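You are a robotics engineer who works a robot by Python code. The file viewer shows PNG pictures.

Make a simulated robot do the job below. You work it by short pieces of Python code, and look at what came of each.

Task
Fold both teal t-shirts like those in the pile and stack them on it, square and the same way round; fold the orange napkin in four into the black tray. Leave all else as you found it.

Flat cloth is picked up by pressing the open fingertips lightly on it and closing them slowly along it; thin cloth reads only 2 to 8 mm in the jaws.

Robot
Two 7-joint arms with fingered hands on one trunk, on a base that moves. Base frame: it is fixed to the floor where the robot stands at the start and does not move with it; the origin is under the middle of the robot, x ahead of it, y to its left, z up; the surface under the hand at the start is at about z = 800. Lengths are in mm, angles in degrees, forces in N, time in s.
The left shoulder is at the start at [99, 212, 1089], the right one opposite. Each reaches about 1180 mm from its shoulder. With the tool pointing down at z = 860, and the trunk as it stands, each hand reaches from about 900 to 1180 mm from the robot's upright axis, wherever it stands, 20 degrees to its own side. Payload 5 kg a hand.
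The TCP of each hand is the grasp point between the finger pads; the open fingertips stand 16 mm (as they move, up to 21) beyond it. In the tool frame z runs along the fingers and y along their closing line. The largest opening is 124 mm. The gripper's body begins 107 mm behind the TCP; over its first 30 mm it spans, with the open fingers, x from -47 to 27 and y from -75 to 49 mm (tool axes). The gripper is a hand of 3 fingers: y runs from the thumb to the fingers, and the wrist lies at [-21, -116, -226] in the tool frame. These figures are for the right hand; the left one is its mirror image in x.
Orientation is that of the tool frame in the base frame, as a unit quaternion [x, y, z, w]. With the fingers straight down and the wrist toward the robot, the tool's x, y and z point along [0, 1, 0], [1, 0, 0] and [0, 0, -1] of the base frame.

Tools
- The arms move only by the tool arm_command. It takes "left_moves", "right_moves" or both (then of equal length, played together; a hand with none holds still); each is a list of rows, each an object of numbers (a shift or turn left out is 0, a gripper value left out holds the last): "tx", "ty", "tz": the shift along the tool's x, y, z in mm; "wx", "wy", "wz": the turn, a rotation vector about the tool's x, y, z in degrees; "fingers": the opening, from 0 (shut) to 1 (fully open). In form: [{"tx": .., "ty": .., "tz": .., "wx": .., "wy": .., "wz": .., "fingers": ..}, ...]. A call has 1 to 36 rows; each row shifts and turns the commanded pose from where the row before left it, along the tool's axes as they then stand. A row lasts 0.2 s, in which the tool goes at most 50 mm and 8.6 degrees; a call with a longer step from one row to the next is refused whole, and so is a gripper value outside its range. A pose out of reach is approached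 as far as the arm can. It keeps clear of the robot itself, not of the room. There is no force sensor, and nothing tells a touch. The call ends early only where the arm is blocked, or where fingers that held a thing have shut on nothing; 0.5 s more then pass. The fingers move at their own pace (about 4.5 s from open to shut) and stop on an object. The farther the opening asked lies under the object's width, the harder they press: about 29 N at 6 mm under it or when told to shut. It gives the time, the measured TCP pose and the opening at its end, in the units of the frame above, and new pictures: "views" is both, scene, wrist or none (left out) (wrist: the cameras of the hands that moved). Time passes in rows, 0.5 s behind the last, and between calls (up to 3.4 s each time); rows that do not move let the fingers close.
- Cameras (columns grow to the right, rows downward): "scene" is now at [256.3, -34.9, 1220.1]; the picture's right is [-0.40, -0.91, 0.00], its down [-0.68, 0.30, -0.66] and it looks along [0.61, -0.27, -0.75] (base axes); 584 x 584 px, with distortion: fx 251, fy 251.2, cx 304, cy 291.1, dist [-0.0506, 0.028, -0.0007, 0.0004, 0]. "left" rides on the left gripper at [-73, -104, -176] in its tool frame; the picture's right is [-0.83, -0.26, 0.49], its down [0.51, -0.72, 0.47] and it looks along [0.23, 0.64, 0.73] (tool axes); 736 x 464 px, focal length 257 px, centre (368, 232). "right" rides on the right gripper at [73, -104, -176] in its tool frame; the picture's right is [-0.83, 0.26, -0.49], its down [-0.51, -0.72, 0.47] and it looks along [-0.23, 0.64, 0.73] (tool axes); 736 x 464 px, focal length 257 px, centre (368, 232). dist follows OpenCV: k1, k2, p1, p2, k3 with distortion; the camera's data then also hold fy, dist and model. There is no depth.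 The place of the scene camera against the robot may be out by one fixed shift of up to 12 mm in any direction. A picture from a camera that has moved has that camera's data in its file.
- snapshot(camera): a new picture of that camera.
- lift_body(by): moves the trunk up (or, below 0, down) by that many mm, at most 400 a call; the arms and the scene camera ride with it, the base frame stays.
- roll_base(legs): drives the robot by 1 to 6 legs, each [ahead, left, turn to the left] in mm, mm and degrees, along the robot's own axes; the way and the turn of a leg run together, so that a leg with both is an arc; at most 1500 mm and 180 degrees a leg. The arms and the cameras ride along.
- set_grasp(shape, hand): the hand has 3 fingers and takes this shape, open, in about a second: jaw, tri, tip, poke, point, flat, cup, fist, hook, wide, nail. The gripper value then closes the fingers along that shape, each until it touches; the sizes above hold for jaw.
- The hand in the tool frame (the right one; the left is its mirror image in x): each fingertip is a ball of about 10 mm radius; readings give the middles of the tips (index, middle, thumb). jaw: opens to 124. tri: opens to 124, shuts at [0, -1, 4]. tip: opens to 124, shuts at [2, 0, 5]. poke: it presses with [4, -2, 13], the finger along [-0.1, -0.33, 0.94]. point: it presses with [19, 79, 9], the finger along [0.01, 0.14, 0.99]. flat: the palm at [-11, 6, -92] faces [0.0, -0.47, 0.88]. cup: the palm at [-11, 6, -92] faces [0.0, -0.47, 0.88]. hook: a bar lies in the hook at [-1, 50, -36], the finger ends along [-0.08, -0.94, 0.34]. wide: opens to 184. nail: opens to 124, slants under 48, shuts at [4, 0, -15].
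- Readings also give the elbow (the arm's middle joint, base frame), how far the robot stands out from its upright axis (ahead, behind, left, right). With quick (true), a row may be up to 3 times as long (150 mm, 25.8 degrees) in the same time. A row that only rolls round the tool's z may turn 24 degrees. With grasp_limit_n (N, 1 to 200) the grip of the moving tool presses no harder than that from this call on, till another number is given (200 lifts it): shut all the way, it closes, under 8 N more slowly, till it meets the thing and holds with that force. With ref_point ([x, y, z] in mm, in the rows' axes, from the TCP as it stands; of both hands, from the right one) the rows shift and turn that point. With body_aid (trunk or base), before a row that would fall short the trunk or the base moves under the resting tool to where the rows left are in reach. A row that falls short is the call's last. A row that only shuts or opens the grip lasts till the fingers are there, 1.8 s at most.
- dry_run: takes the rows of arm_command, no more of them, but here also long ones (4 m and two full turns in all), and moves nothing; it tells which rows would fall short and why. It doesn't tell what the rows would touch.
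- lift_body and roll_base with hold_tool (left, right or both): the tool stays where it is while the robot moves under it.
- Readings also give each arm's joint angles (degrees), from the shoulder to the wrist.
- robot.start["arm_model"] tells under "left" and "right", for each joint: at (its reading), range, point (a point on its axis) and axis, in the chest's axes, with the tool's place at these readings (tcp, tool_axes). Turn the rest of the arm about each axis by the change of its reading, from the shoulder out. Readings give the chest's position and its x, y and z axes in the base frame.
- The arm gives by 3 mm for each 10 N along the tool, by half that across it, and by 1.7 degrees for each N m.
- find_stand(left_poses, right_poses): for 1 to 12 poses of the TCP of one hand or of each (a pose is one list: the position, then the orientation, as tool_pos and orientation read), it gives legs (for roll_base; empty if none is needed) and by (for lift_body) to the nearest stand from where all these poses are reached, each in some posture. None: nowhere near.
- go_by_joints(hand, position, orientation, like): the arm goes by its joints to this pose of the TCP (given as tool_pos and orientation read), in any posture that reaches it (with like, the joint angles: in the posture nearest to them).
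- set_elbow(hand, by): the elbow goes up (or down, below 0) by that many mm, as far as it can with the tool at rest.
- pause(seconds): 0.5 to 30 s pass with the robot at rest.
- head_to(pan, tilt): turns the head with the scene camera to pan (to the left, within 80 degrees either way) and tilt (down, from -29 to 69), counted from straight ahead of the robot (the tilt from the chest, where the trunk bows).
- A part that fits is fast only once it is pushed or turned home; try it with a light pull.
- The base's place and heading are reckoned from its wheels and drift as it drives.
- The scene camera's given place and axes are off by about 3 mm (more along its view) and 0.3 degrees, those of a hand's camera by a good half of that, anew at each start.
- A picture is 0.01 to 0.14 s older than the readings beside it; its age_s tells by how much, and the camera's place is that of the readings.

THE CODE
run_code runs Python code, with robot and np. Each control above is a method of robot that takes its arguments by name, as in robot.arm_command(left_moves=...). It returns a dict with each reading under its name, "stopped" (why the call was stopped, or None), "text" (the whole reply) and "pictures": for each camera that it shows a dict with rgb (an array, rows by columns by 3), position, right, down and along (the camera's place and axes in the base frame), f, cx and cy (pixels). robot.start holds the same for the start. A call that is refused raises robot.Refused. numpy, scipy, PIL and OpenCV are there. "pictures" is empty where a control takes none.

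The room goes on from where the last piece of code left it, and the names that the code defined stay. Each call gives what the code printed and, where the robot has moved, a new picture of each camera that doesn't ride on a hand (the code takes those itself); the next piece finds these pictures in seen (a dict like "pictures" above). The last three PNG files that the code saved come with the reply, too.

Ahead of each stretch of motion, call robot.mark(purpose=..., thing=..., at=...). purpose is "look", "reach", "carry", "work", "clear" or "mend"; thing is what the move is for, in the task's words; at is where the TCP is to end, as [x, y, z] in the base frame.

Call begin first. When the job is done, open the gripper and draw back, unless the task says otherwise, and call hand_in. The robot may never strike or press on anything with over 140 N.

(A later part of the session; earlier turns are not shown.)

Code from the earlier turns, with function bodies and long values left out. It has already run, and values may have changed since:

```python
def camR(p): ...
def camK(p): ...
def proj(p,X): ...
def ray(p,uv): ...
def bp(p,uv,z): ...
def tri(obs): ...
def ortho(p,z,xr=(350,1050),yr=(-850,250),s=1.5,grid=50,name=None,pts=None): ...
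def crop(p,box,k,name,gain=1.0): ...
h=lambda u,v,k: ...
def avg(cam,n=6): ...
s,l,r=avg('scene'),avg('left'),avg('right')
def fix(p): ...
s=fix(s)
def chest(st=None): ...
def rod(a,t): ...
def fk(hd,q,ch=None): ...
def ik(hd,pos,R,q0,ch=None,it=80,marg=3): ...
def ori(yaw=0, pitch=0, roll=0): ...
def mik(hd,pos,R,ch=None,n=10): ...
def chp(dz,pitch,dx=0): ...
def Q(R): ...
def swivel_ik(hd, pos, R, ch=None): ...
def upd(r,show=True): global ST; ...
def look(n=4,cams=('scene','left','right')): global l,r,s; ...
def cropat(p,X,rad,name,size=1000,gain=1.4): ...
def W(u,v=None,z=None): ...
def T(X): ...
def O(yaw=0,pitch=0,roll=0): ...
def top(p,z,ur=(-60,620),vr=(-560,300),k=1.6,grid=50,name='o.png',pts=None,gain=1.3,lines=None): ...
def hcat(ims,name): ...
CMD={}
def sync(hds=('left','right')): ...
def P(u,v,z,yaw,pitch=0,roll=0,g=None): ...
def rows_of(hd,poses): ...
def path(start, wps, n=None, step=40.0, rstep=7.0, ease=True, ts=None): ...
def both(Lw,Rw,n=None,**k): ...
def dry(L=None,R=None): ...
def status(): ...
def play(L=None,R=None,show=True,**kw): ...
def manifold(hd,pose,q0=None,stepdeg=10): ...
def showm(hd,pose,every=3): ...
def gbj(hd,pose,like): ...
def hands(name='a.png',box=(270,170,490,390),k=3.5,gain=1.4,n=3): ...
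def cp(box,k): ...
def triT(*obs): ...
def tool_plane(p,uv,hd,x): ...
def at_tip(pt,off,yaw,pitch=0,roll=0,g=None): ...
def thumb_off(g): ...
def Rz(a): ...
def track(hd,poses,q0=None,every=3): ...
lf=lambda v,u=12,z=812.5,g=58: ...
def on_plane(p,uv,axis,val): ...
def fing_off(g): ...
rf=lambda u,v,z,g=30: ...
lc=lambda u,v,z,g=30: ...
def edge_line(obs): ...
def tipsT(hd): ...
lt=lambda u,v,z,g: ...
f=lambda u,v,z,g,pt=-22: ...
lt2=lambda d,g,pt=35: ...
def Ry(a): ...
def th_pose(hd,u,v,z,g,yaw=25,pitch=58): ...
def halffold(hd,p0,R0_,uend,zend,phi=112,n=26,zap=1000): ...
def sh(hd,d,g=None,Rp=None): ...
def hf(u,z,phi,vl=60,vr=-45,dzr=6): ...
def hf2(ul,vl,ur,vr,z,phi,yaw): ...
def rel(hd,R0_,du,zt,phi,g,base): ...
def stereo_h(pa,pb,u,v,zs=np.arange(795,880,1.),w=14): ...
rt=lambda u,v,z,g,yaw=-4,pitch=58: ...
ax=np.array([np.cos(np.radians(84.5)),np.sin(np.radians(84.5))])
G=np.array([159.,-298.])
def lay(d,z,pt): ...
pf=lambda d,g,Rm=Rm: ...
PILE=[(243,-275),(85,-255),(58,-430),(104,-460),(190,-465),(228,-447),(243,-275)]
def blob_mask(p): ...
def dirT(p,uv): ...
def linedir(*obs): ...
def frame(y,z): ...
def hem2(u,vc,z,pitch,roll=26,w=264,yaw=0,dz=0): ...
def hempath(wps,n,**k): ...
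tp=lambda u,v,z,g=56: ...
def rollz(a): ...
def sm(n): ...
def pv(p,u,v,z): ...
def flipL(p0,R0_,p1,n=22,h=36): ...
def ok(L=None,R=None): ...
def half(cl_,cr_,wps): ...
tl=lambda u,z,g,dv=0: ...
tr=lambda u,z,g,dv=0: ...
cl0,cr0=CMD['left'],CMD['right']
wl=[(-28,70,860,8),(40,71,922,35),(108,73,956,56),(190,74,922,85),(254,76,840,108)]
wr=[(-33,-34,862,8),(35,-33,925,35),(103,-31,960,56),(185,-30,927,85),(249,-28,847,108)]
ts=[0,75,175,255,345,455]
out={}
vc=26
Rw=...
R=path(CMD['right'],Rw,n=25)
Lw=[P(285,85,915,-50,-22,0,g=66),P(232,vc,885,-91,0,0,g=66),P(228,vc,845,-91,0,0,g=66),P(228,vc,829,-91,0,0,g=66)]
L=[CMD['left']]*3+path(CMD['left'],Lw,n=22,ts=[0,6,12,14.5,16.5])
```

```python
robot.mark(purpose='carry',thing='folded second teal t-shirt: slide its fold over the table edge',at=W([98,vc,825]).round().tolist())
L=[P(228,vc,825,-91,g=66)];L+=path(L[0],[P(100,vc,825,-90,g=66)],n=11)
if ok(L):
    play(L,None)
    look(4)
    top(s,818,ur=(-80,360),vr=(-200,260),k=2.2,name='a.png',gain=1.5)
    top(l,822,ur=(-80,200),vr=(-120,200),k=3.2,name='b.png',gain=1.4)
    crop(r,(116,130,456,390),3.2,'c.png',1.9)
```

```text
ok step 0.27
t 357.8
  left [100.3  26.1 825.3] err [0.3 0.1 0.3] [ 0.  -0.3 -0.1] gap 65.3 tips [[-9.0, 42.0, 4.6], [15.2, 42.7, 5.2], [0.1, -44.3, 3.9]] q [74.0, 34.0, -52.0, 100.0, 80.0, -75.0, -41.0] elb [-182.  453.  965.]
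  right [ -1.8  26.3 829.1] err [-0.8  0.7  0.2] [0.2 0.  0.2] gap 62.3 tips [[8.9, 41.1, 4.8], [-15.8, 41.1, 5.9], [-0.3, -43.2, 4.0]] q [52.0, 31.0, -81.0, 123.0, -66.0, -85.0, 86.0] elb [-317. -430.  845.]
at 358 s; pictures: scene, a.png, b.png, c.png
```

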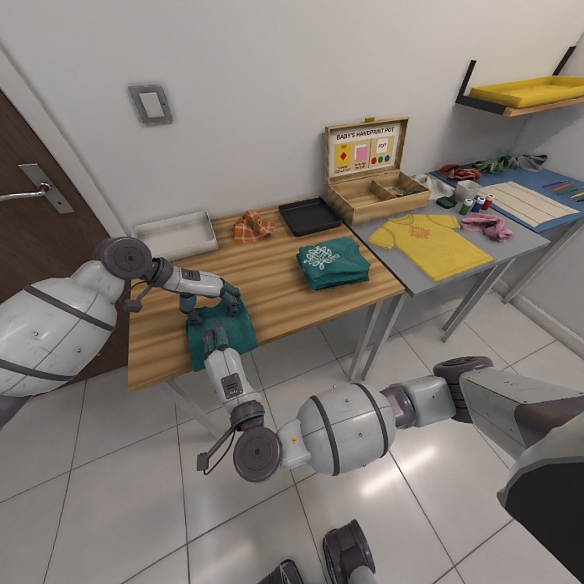

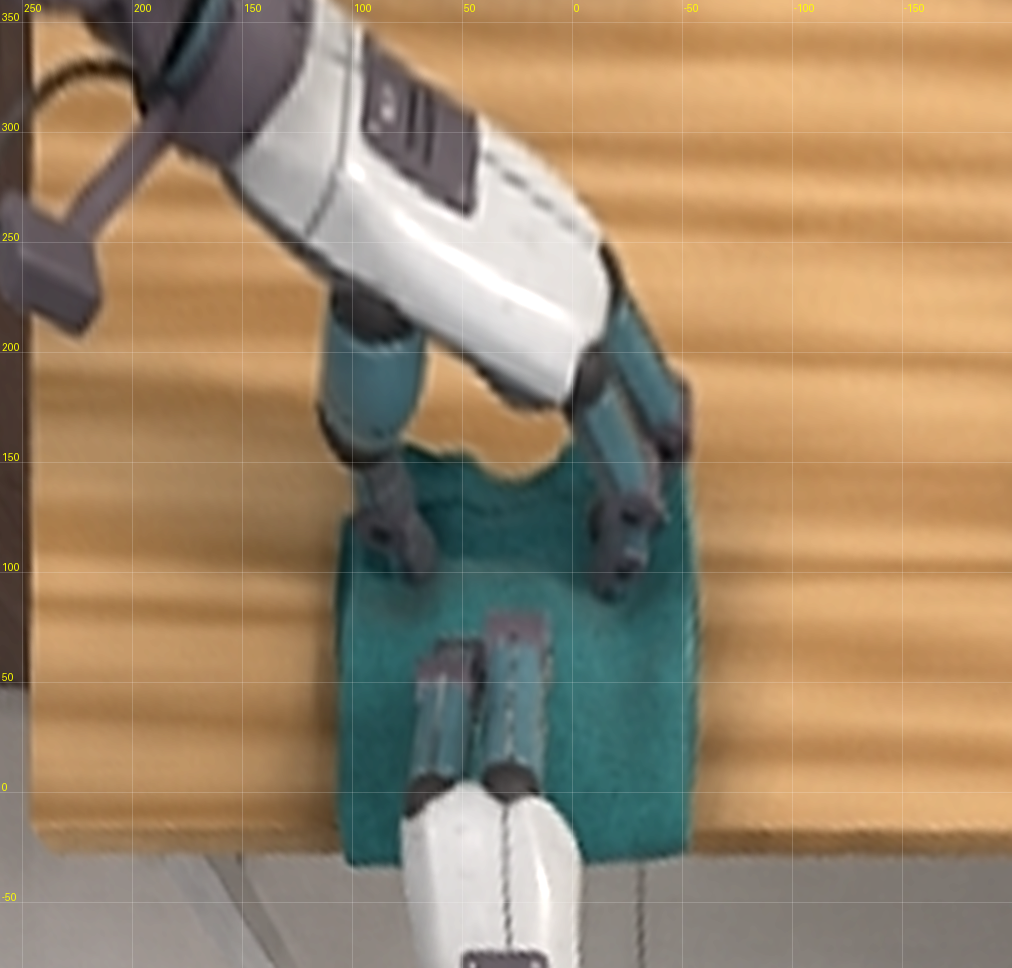

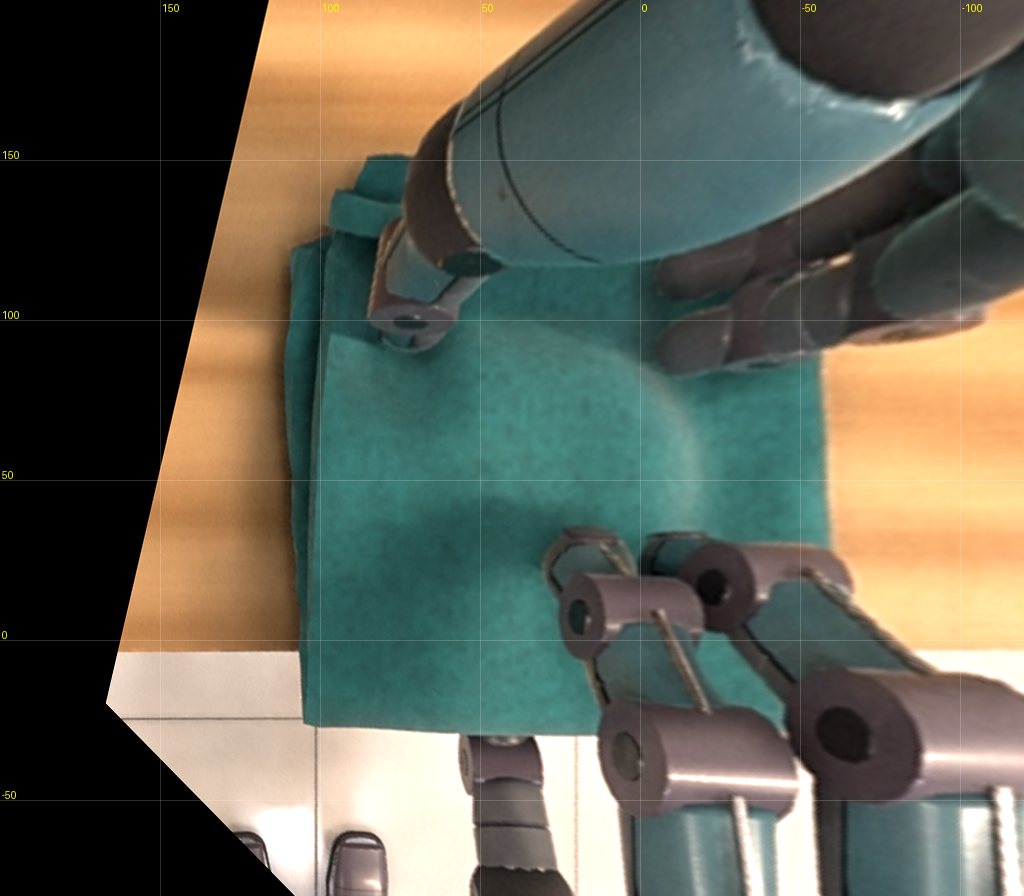

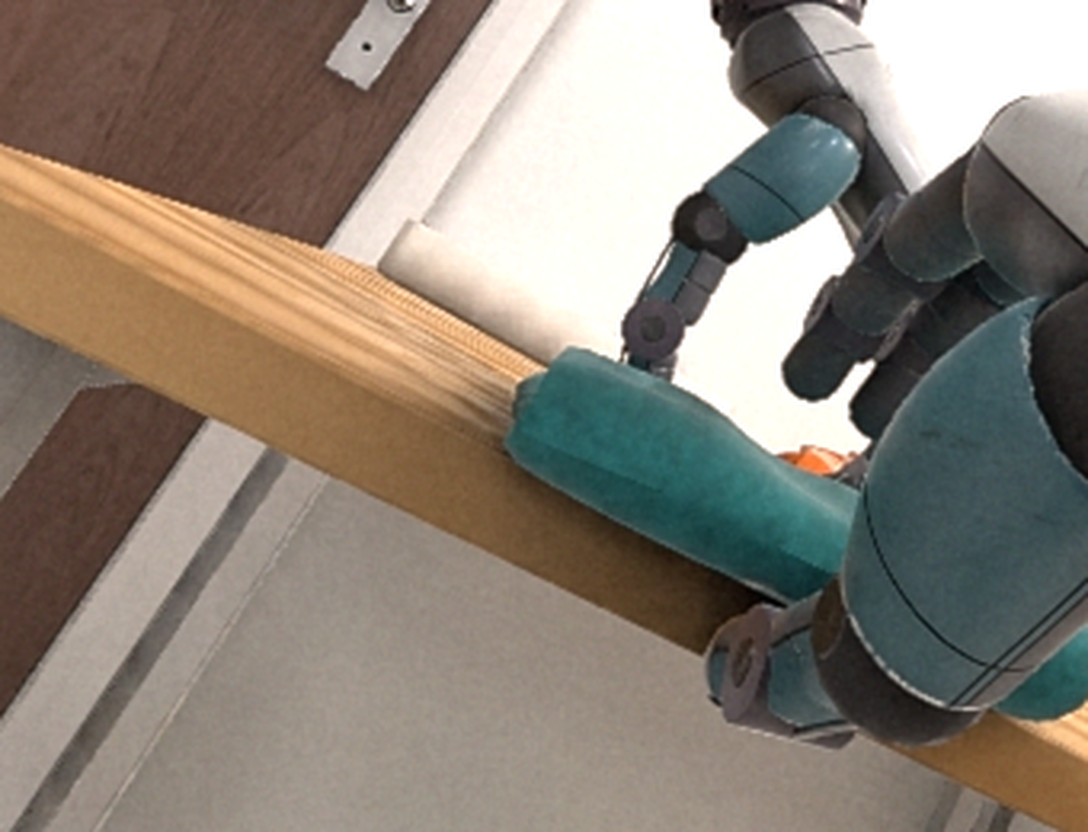

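```python
L=[P(98,vc,825,-90,g=66)]+path(P(98,vc,825,-90,g=66),[P(86,vc,825,-90,g=66)],n=2)
R=[rt(-19,vc+1,784,64,yaw=-1)]*3
R+=[rt(-18,vc+1,792,58,yaw=-1),rt(-19,vc+1,799,50,yaw=-1)]+[rt(-21,vc+1,803,g,yaw=-1) for g in (40,30,20,12,4,0,0,0,0)]
L+=[L[-1]]*(len(R)-len(L))
if ok(L,R):
    play(L,R,grasp_limit_n=22)
    look(4)
    top(s,818,ur=(-80,360),vr=(-200,260),k=2.2,name='a.png',gain=1.5)
    top(l,822,ur=(-80,200),vr=(-120,200),k=3.2,name='b.png',gain=1.4)
    crop(r,(116,130,456,390),3.2,'c.png',1.9)
```

```text
ok step 0.12
t 361.9
  left [ 85.5  25.8 825.2] err [-0.5 -0.2  0.2] [ 0.  -0.2 -0.3] gap 65.8 tips [[-8.8, 42.5, 5.4], [15.2, 42.7, 5.2], [0.1, -44.3, 3.9]] q [73.0, 35.0, -52.0, 102.0, 80.0, -75.0, -40.0] elb [-189.  460.  962.]
  right [-19.5  28.1 817. ] err [-0.5  1.1  2.3] [ 0.2 -0.2  0.2] gap 2.5 tips [[9.2, 10.8, 5.1], [-16.6, 10.4, 4.3], [-0.2, -11.5, 2.6]] q [50.0, 31.0, -82.0, 122.0, -69.0, -85.0, 87.0] elb [-328. -429.  839.]
at 362 s; pictures: scene, a.png, b.png, c.png
```

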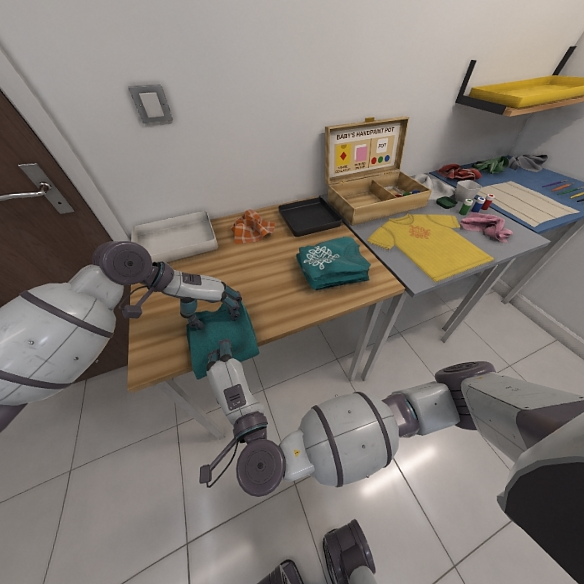

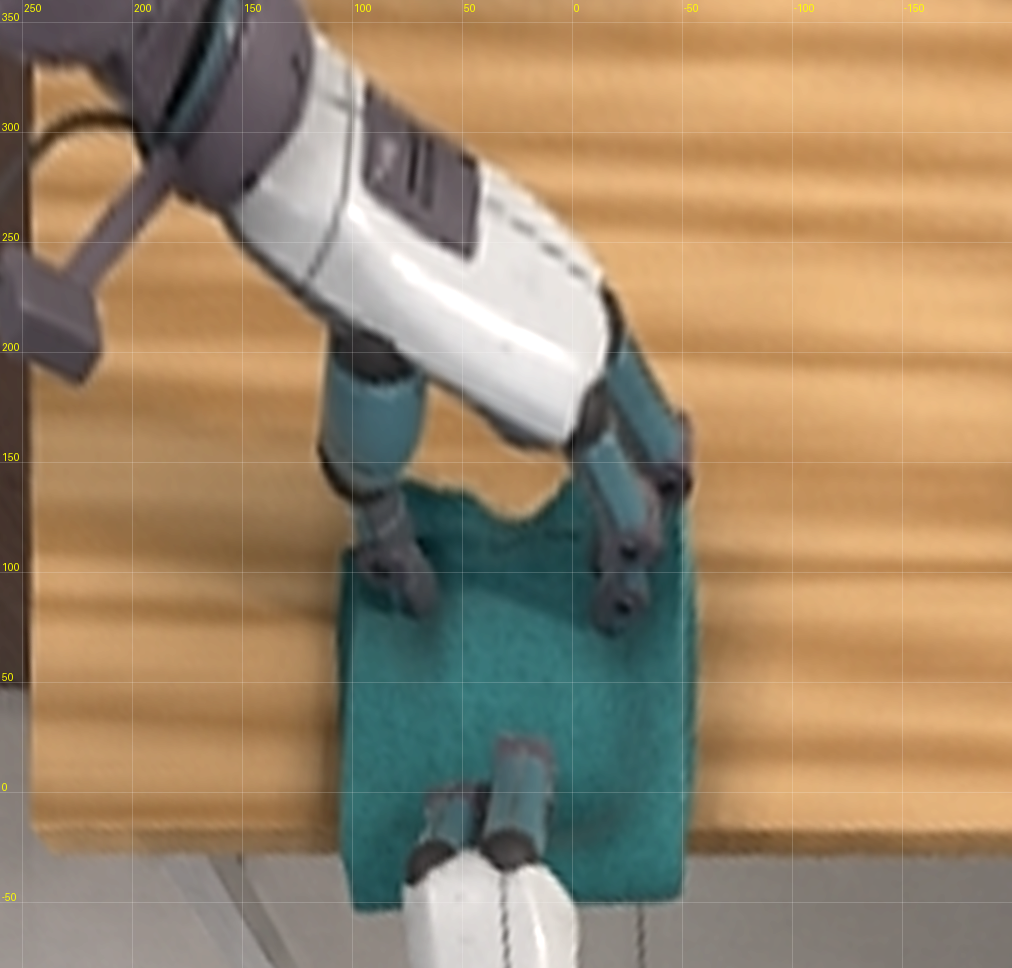

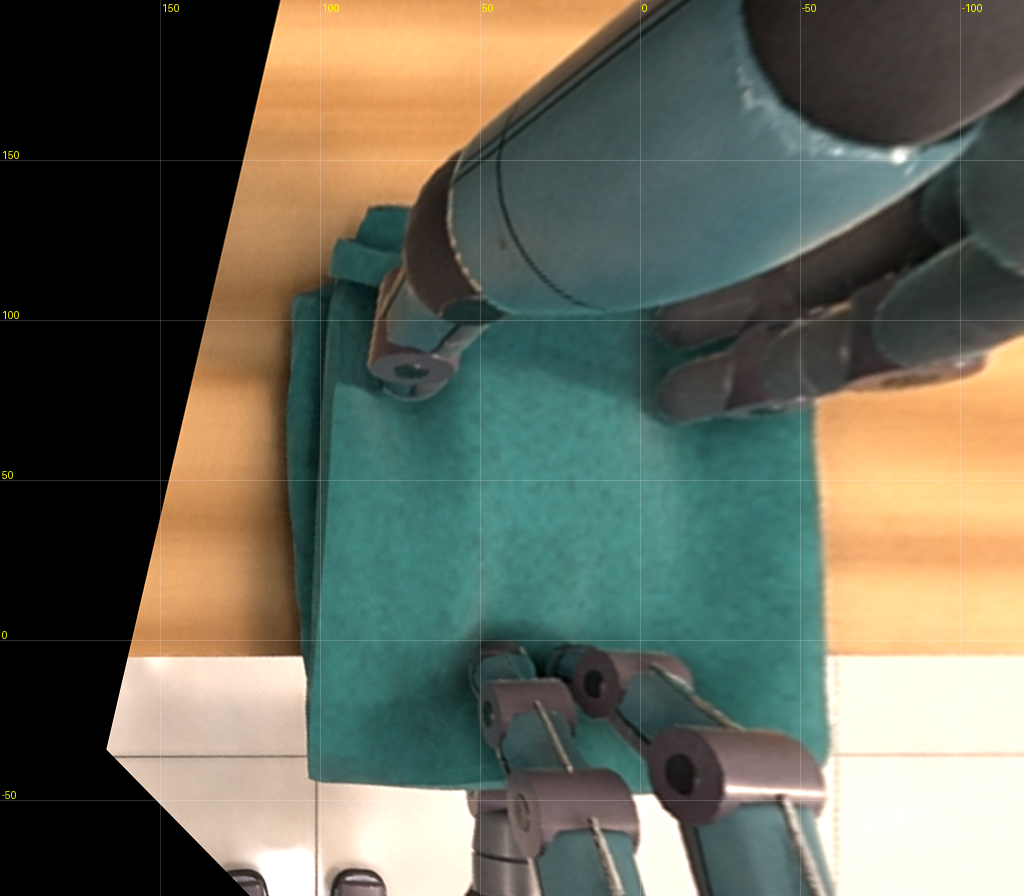

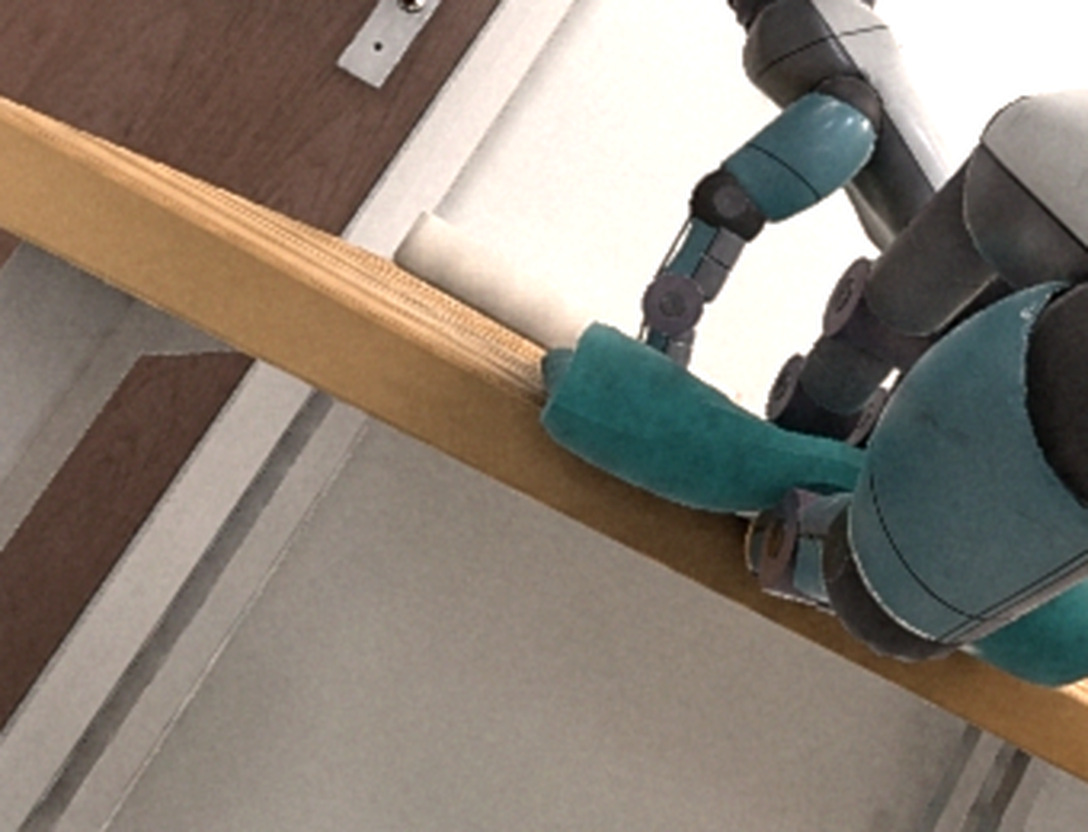

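```python
print(PILE,G,ax)
I1=top(s,858,ur=(30,290),vr=(-520,-220),k=3,name=None,gain=1.6,lines=[list(PILE)+[PILE[0]]])
I2=top(s,832,ur=(30,290),vr=(-520,-220),k=3,name=None,gain=1.6,lines=[list(PILE)+[PILE[0]]])
hcat([I1,I2],'a.png')
cropat(l,W([155,-360,840]),150,'b.png',1000,1.4)
```

```text
[(243, -275), (85, -255), (58, -430), (104, -460), (190, -465), (228, -447), (243, -275)] [ 159. -298.] [0.09584575 0.9953962 ]
b.png (190, 33, 362, 205) 5.813953488372093
at 362 s; pictures: a.png, b.png
```

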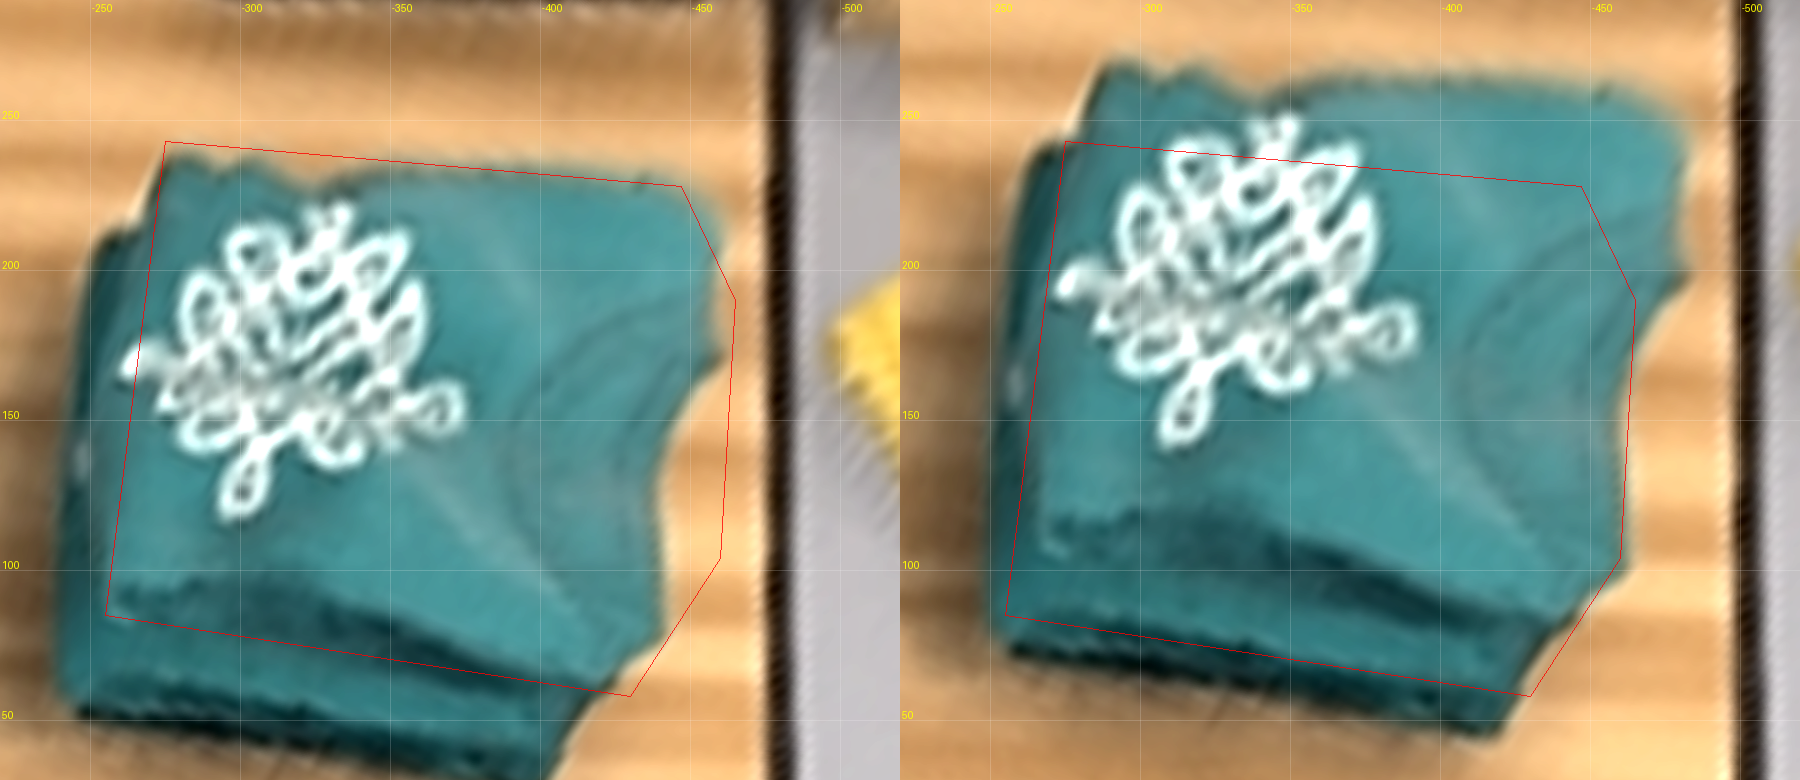

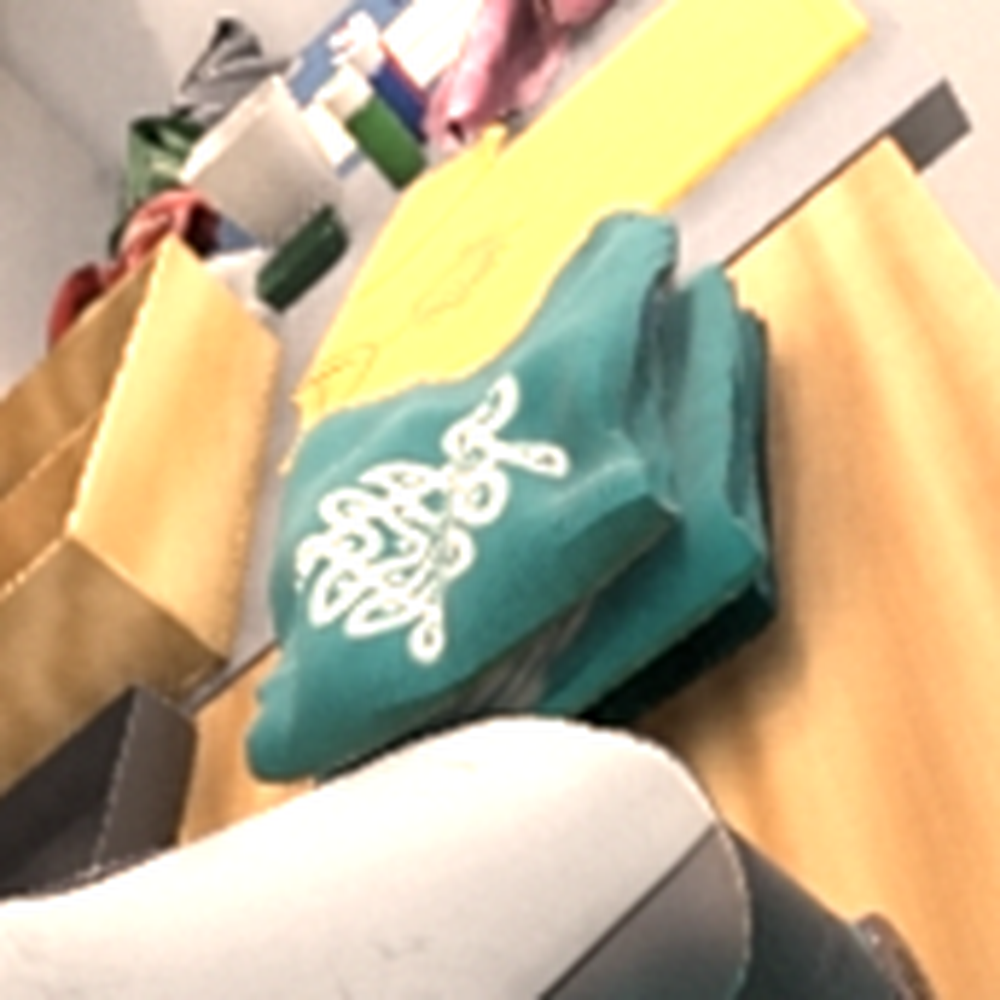

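```python
L=path(CMD['left'],[P(95,40,865,-90,0,g=60),P(200,120,935,-88,5,g=45),P(300,130,945,-85,10,g=34)],n=14)
R=[CMD['right']]*4+path(CMD['right'],[P(-2,26,870,-1,42,g=0),P(50,20,945,-1,20,g=0),P(115,0,1020,0,0,g=0),P(140,-200,1068,42,-8,g=0),P(143,-420,1058,84.5,-25,g=0)],n=32)
L+=[L[-1]]*(len(R)-len(L))
print([int(np.linalg.norm(a[0]-b[0])) for a,b in zip(L,R)])
robot.mark(purpose='carry',thing='folded second teal t-shirt onto the pile',at=W([159,-290,893]).round().tolist())
if ok(L,R):
    play(L,R,grasp_limit_n=22)
    look(4)
    crop(s,(250,130,450,320),5.5,'a.png',1.5)
    crop(r,(100,130,560,464),2.4,'c.png',1.8)
    cropat(l,W([150,-420,930]),220,'b.png',1000,1.3)
```

```text
[108, 117, 131, 150, 168, 183, 198, 211, 222, 230, 239, 250, 259, 255, 244, 238, 238, 244, 254, 268, 286, 306, 327, 349, 371, 391, 410, 430, 450, 471, 492, 512, 533, 555, 574, 583]
ok step 0.57
STOPPED stopped in row 7 (left hand): the held thing left the tool; the commanded pose is now the measured one
  left [150.8  94.3 917.7] err [-149.2  -35.7  -27.3] [ 6.9  0.3 -3.8] gap 44.7 tips [[-8.8, 31.6, 6.0], [14.9, 32.1, 4.4], [-0.5, -32.5, 2.0]] q [80.0, 37.0, -46.0, 95.0, 90.0, -80.0, -45.0] elb [-169.  479. 1009.]
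  right [-12.9  27.4 844.2] err [-155.9  447.4 -213.8] [ 53.9 -60.3 -72.1] gap 1.5 tips [[9.5, 9.2, 4.7], [-15.0, 8.1, 4.3], [1.2, -11.3, 2.8]] q [52.0, 31.0, -78.0, 129.0, -55.0, -87.0, 78.0] elb [-313. -426.  845.]
b.png (209, -23, 417, 184) 4.8076923076923075
at 364 s; pictures: scene, a.png, c.png, b.png
```

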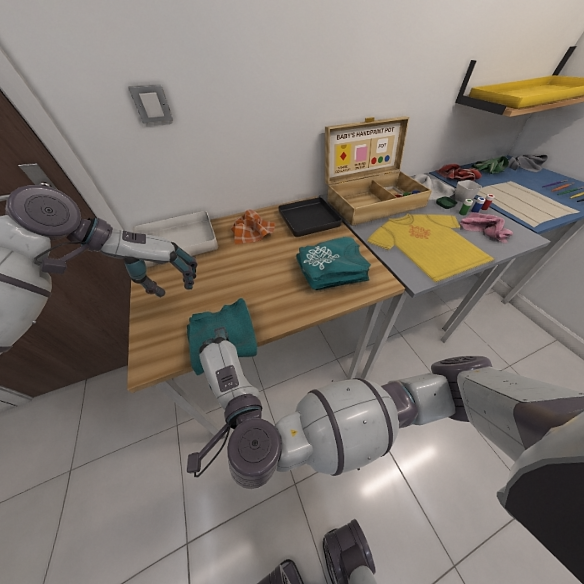

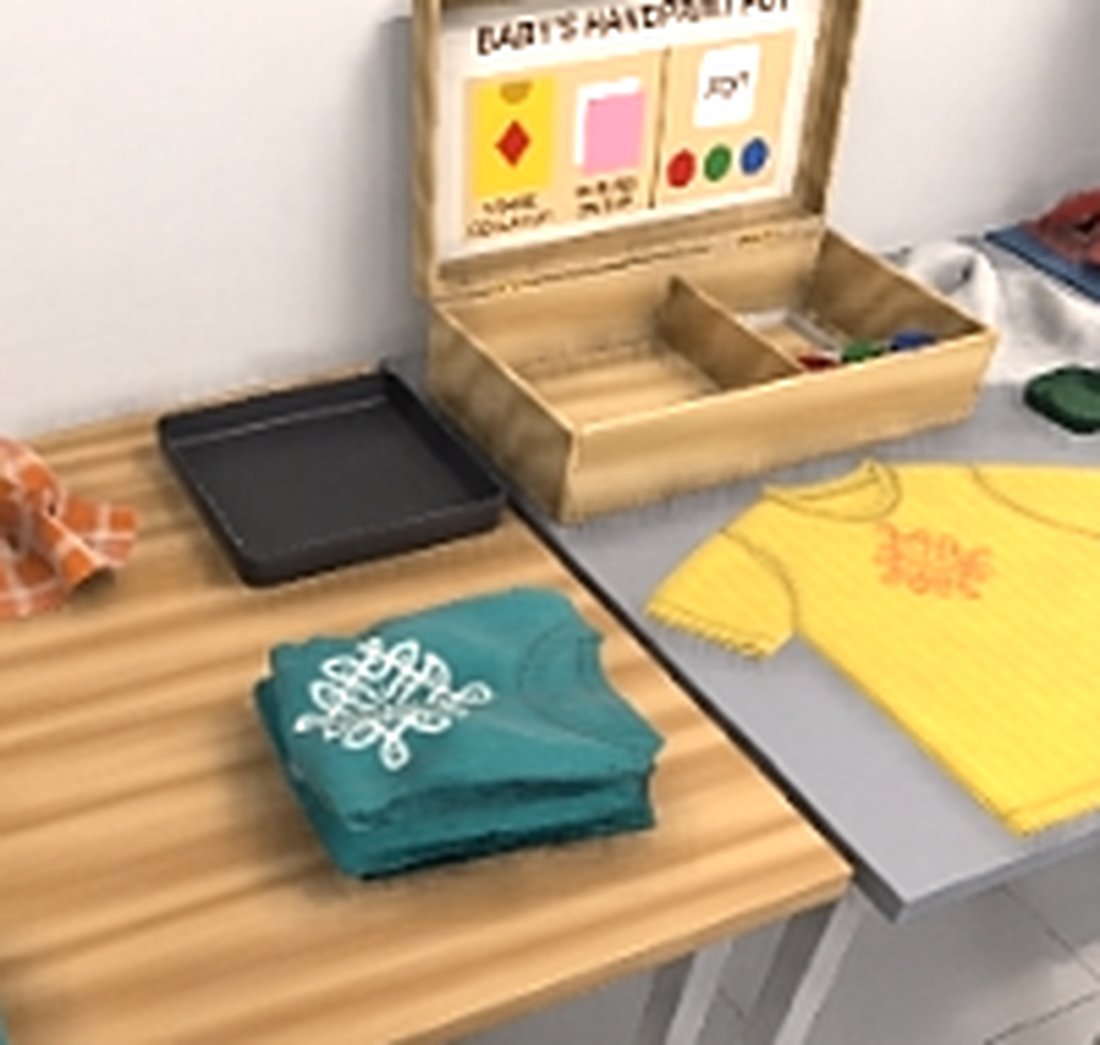

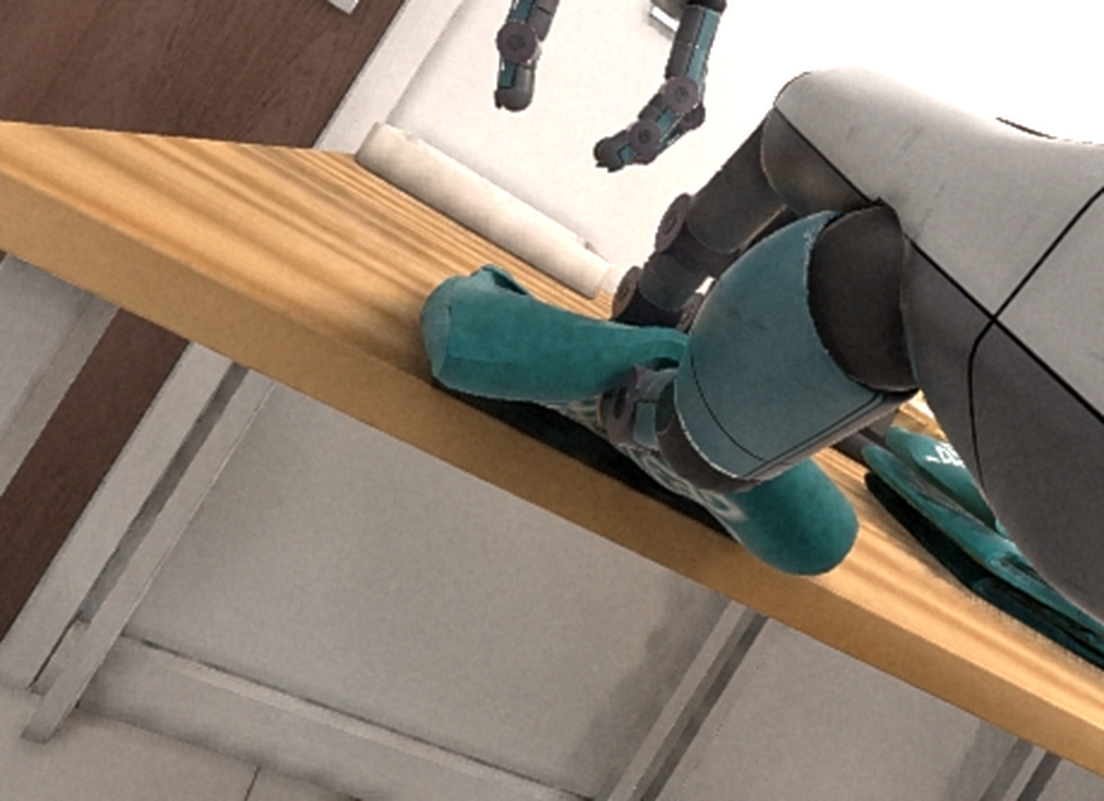

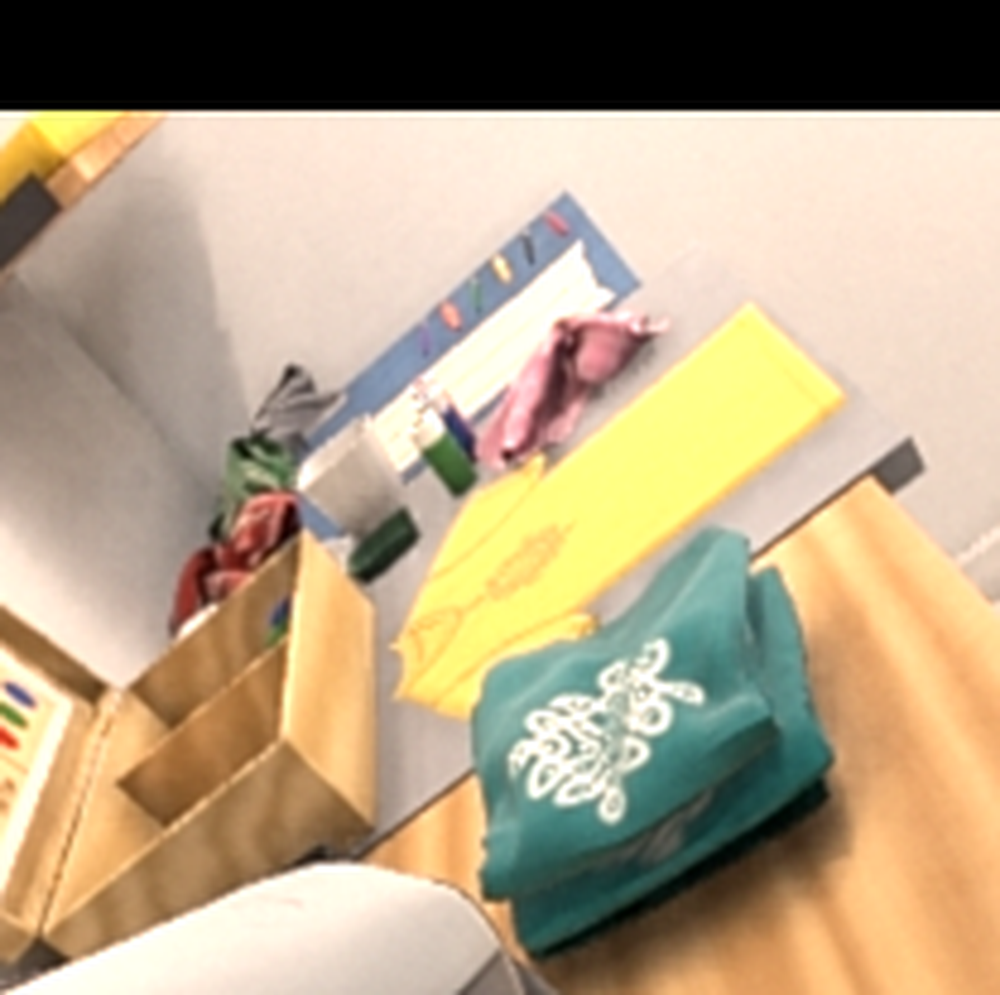

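```python
CMD['left']=(CMD['left'][0],CMD['left'][1],45)
L=path(CMD['left'],[P(220,120,940,-88,5,g=45),P(300,130,945,-85,10,g=45)],n=8)
R=path(CMD['right'],[P(2,26,878,-1,40,g=0),P(50,20,945,-1,20,g=0),P(115,0,1020,0,0,g=0),P(140,-200,1068,42,-8,g=0),P(143,-420,1058,84.5,-25,g=0)],n=30)
L+=[L[-1]]*(len(R)-len(L))
if ok(L,R):
    play(L,R,grasp_limit_n=22)
    look(4)
    crop(s,(250,130,450,320),5.5,'a.png',1.5)
    crop(r,(100,130,560,464),2.4,'c.png',1.8)
    cropat(l,W([150,-420,930]),220,'b.png',1000,1.3)
```

```text
ok step 0.57
t 370.8
  left [300.3 129.4 944.6] err [ 0.3 -0.6 -0.4] [ 0.   0.  -0.1] gap 44.7 tips [[-8.8, 31.6, 6.0], [14.9, 32.1, 4.4], [-0.5, -32.5, 2.0]] q [89.0, 28.0, -43.0, 65.0, 94.0, -83.0, -61.0] elb [-104.  414. 1049.]
  right [ 143.  -420.  1057.5] err [ 0.   0.  -0.5] [-0.2  0.1 -0.3] gap 1.1 tips [[9.5, 9.2, 4.7], [-15.2, 6.4, 3.1], [1.2, -11.3, 2.8]] q [96.0, 56.0, -49.0, 90.0, 88.0, -106.0, -53.0] elb [-215. -591. 1148.]
b.png (306, -33, 498, 158) 5.208333333333333
at 372 s; pictures: scene, a.png, c.png, b.png
```

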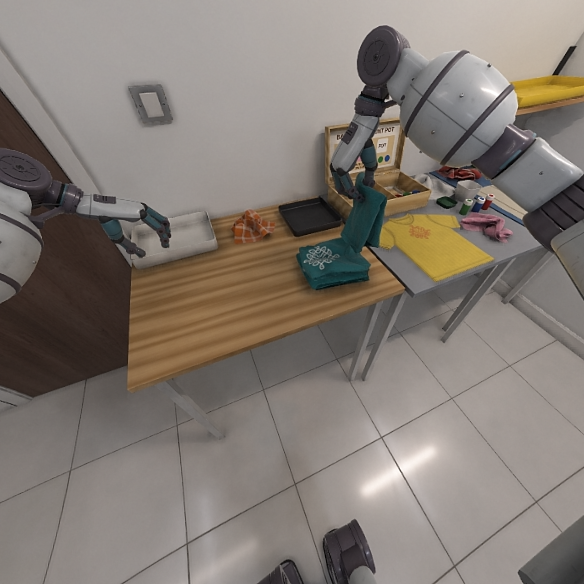

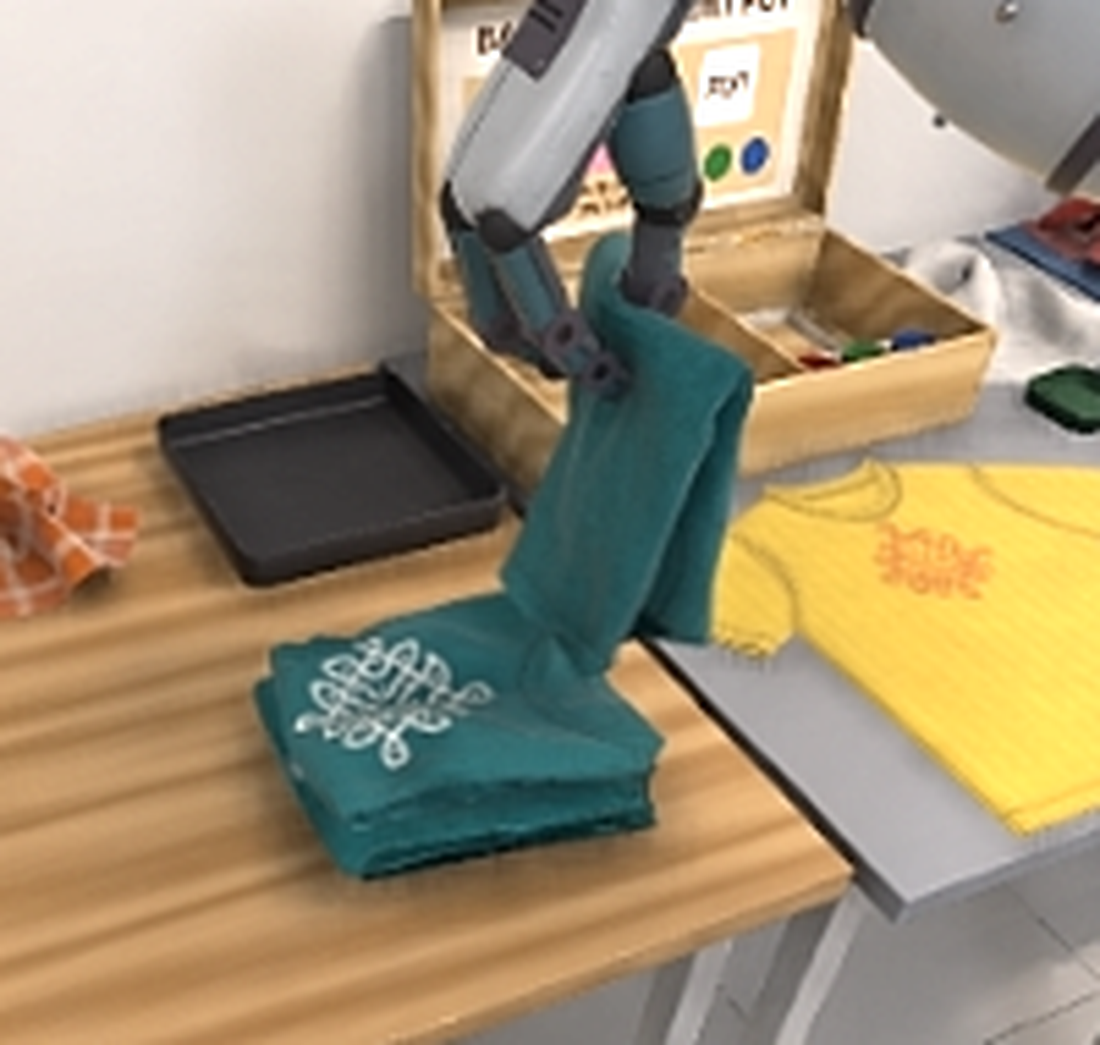

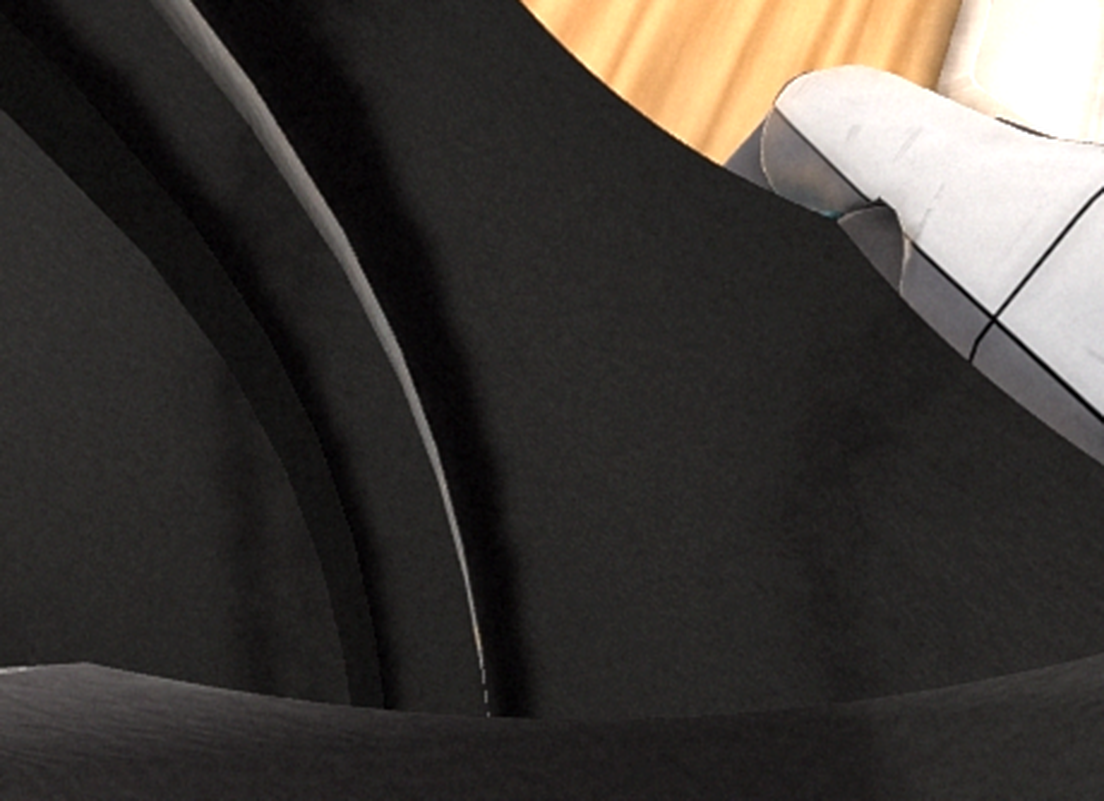

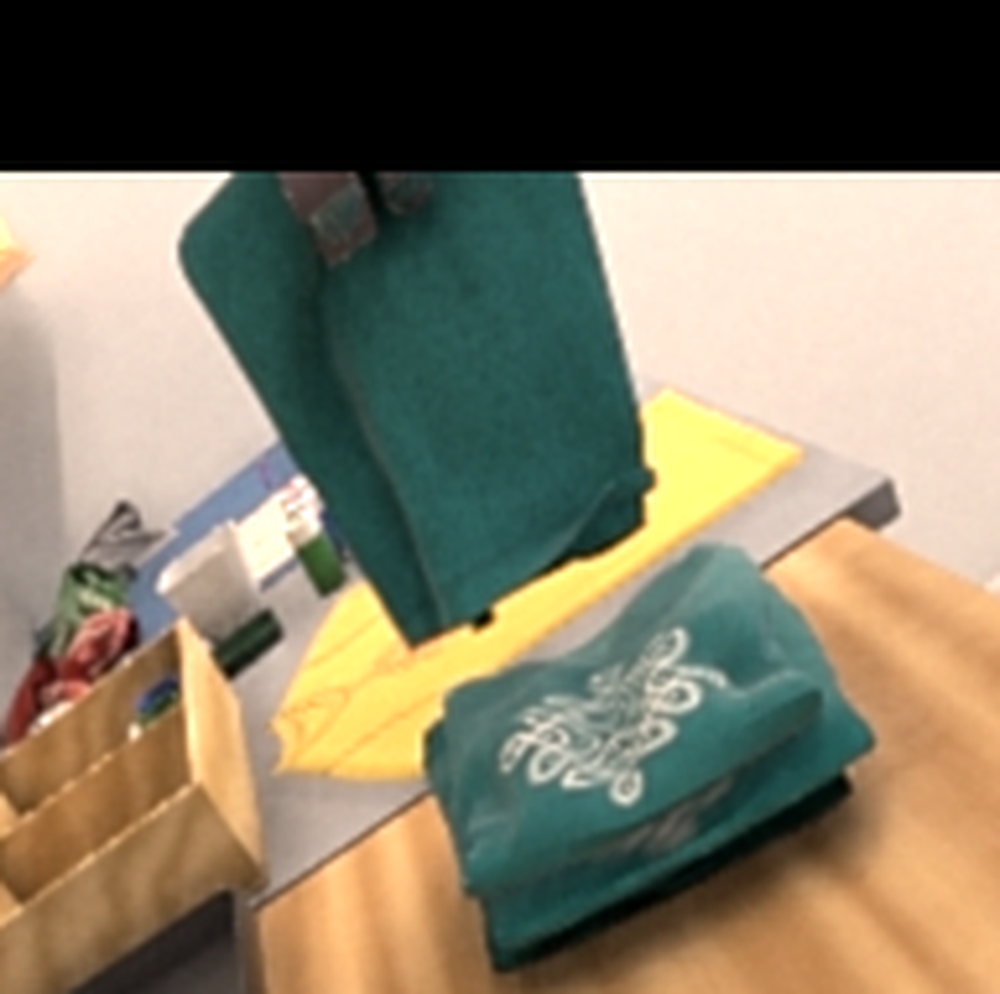

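```python
cs=cp((250,130),5.5);cl=cp((306,-33),5.20833)
print('hem near',triT((s,cs(605,678)),(l,cl(643,525))))
print('hem far',triT((s,cs(505,588)),(l,cl(412,647))),triT((s,cs(505,588)),(l,cl(440,628))))
print('collar near',triT((s,cs(710,642)),(l,cl(654,480))))
print('fold far',triT((s,cs(612,237)),(l,cl(182,245))))
print('S1 near shoulder',triT((s,cs(662,745)),(l,cl(720,545))))
print('S1 near fold',triT((s,cs(352,825)),(l,cl(822,700))))
print('S1 far fold',triT((s,cs(272,650)),(l,cl(468,888))))
print('pile near fold',triT((s,cs(355,878)),(l,cl(852,785))),triT((s,cs(345,865)),(l,cl(873,745))))
print('dot',triT((s,cs(305,722)),(l,cl(626,792))),triT((s,cs(478,694)),(l,cl(678,638))))
```

```text
hem near (array([ 103.9, -413.4,  890.9]), [0.0, 0.0])
hem far (array([ 206.7, -410. ,  896.2]), [3.8, 5.1]) (array([ 194.6, -402.5,  901.5]), [2.6, 3.4])
collar near (array([  88.9, -467.4,  896.6]), [3.4, 4.1])
fold far (array([ 218.5, -455.7, 1073. ]), [0.1, 0.1])
S1 near shoulder (array([  73.5, -436.9,  857.5]), [0.5, 0.6])
S1 near fold (array([  94.8, -260.5,  849.8]), [0.1, 0.1])
S1 far fold (array([ 238.6, -276.5,  855.3]), [0.0, 0.0])
pile near fold (array([  93.1, -263. ,  810.6]), [0.3, 0.4]) (array([  86.2, -252.6,  828.7]), [0.6, 1.0])
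dot (array([ 169.4, -266.8,  858.2]), [0.1, 0.2]) (array([ 123.9, -347.1,  874.5]), [3.2, 4.4])
at 372 s; pictures: none, as the robot has not moved
```

```python
def edgepts(pa,A,pb,B):
    # points along an edge: pixels A in view pa, polyline B in view pb
    Bs=np.concatenate([np.linspace(B[i],B[i+1],60) for i in range(len(B)-1)])
    for a in A:
        res=[triT((pa,a),(pb,tuple(b))) for b in Bs];i=int(np.argmin([sum(x[1]) for x in res]));print('  ',res[i])
print('near edge hem half');edgepts(s,[cs(715,420),cs(685,495),cs(655,570),cs(628,635)],l,[np.array(cl(570,130)),np.array(cl(580,175)),np.array(cl(640,430)),np.array(cl(645,525))])
print('near edge collar half');edgepts(s,[cs(750,385),cs(735,470),cs(720,560),cs(712,630)],l,[np.array(cl(560,90)),np.array(cl(580,175)),np.array(cl(640,430)),np.array(cl(654,490))])
print('far edge');edgepts(l,[cl(185,262),cl(250,375),cl(320,490),cl(380,595),cl(410,642)],s,[np.array(cs(600,245)),np.array(cs(580,300)),np.array(cs(570,420)),np.array(cs(503,578)),np.array(cs(510,600))])
```

```text
near edge hem half
   (array([  81.2, -428.9, 1034.4]), [6.0, 7.6])
   (array([  77.9, -415.7, 1017.7]), [0.0, 0.0])
   (array([  84.6, -414. ,  972.7]), [0.0, 0.0])
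   (array([  91.2, -411.8,  929. ]), [0.1, 0.1])
near edge collar half
   (array([  78.1, -441.8, 1047.4]), [7.1, 9.0])
   (array([  71.9, -436.1, 1028.9]), [0.0, 0.0])
   (array([  77.2, -446.4,  974.1]), [0.0, 0.0])
   (array([  81.3, -457.5,  925.5]), [0.0, 0.1])
far edge
   (array([ 220.4, -450.2, 1068.1]), [0.0, 0.0])
   (array([ 219. , -443.9, 1024.3]), [0.0, 0.0])
   (array([ 216. , -444.7,  973.6]), [0.1, 0.1])
   (array([ 214.6, -428.9,  927.7]), [0.1, 0.1])
   (array([ 212.7, -420.3,  905.9]), [0.0, 0.0])
at 372 s; pictures: none, as the robot has not moved
```

```python
G=np.array([155,-296.])
wp=[lay(-165,1048,-32),lay(-176,1030,-36),lay(-172,1012,-38),lay(-155,1000,-41),lay(-122,990,-44),lay(-84,970,-49)]
R=path(CMD['right'],wp,n=14)
if ok(None,R):
    play(None,R,grasp_limit_n=22)
    look(4)
    crop(s,(250,150,420,310),6.5,'a.png',1.5)
    cropat(l,W([150,-400,900]),180,'b.png',1000,1.3)
```

```text
ok step 0.3
t 375.5
  left [300.2 129.3 944.7] err [ 0.2 -0.7 -0.3] [ 0.   0.  -0.1] gap 44.7 tips [[-8.8, 31.6, 6.0], [14.9, 32.1, 4.4], [-0.5, -32.5, 2.0]] q [89.0, 28.0, -43.0, 65.0, 94.0, -83.0, -61.0] elb [-104.  414. 1049.]
  right [ 146.8 -379.6  969.9] err [-0.1  0.  -0.1] [ 0.2 -0.  -0. ] gap 1.2 tips [[10.0, 7.4, 5.4], [-15.3, 6.1, 2.9], [1.2, -11.3, 2.8]] q [102.0, 50.0, -71.0, 94.0, 72.0, -106.0, -44.0] elb [-172. -556. 1154.]
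b.png (330, -2, 490, 157) 6.25
at 376 s; pictures: scene, a.png, b.png
```

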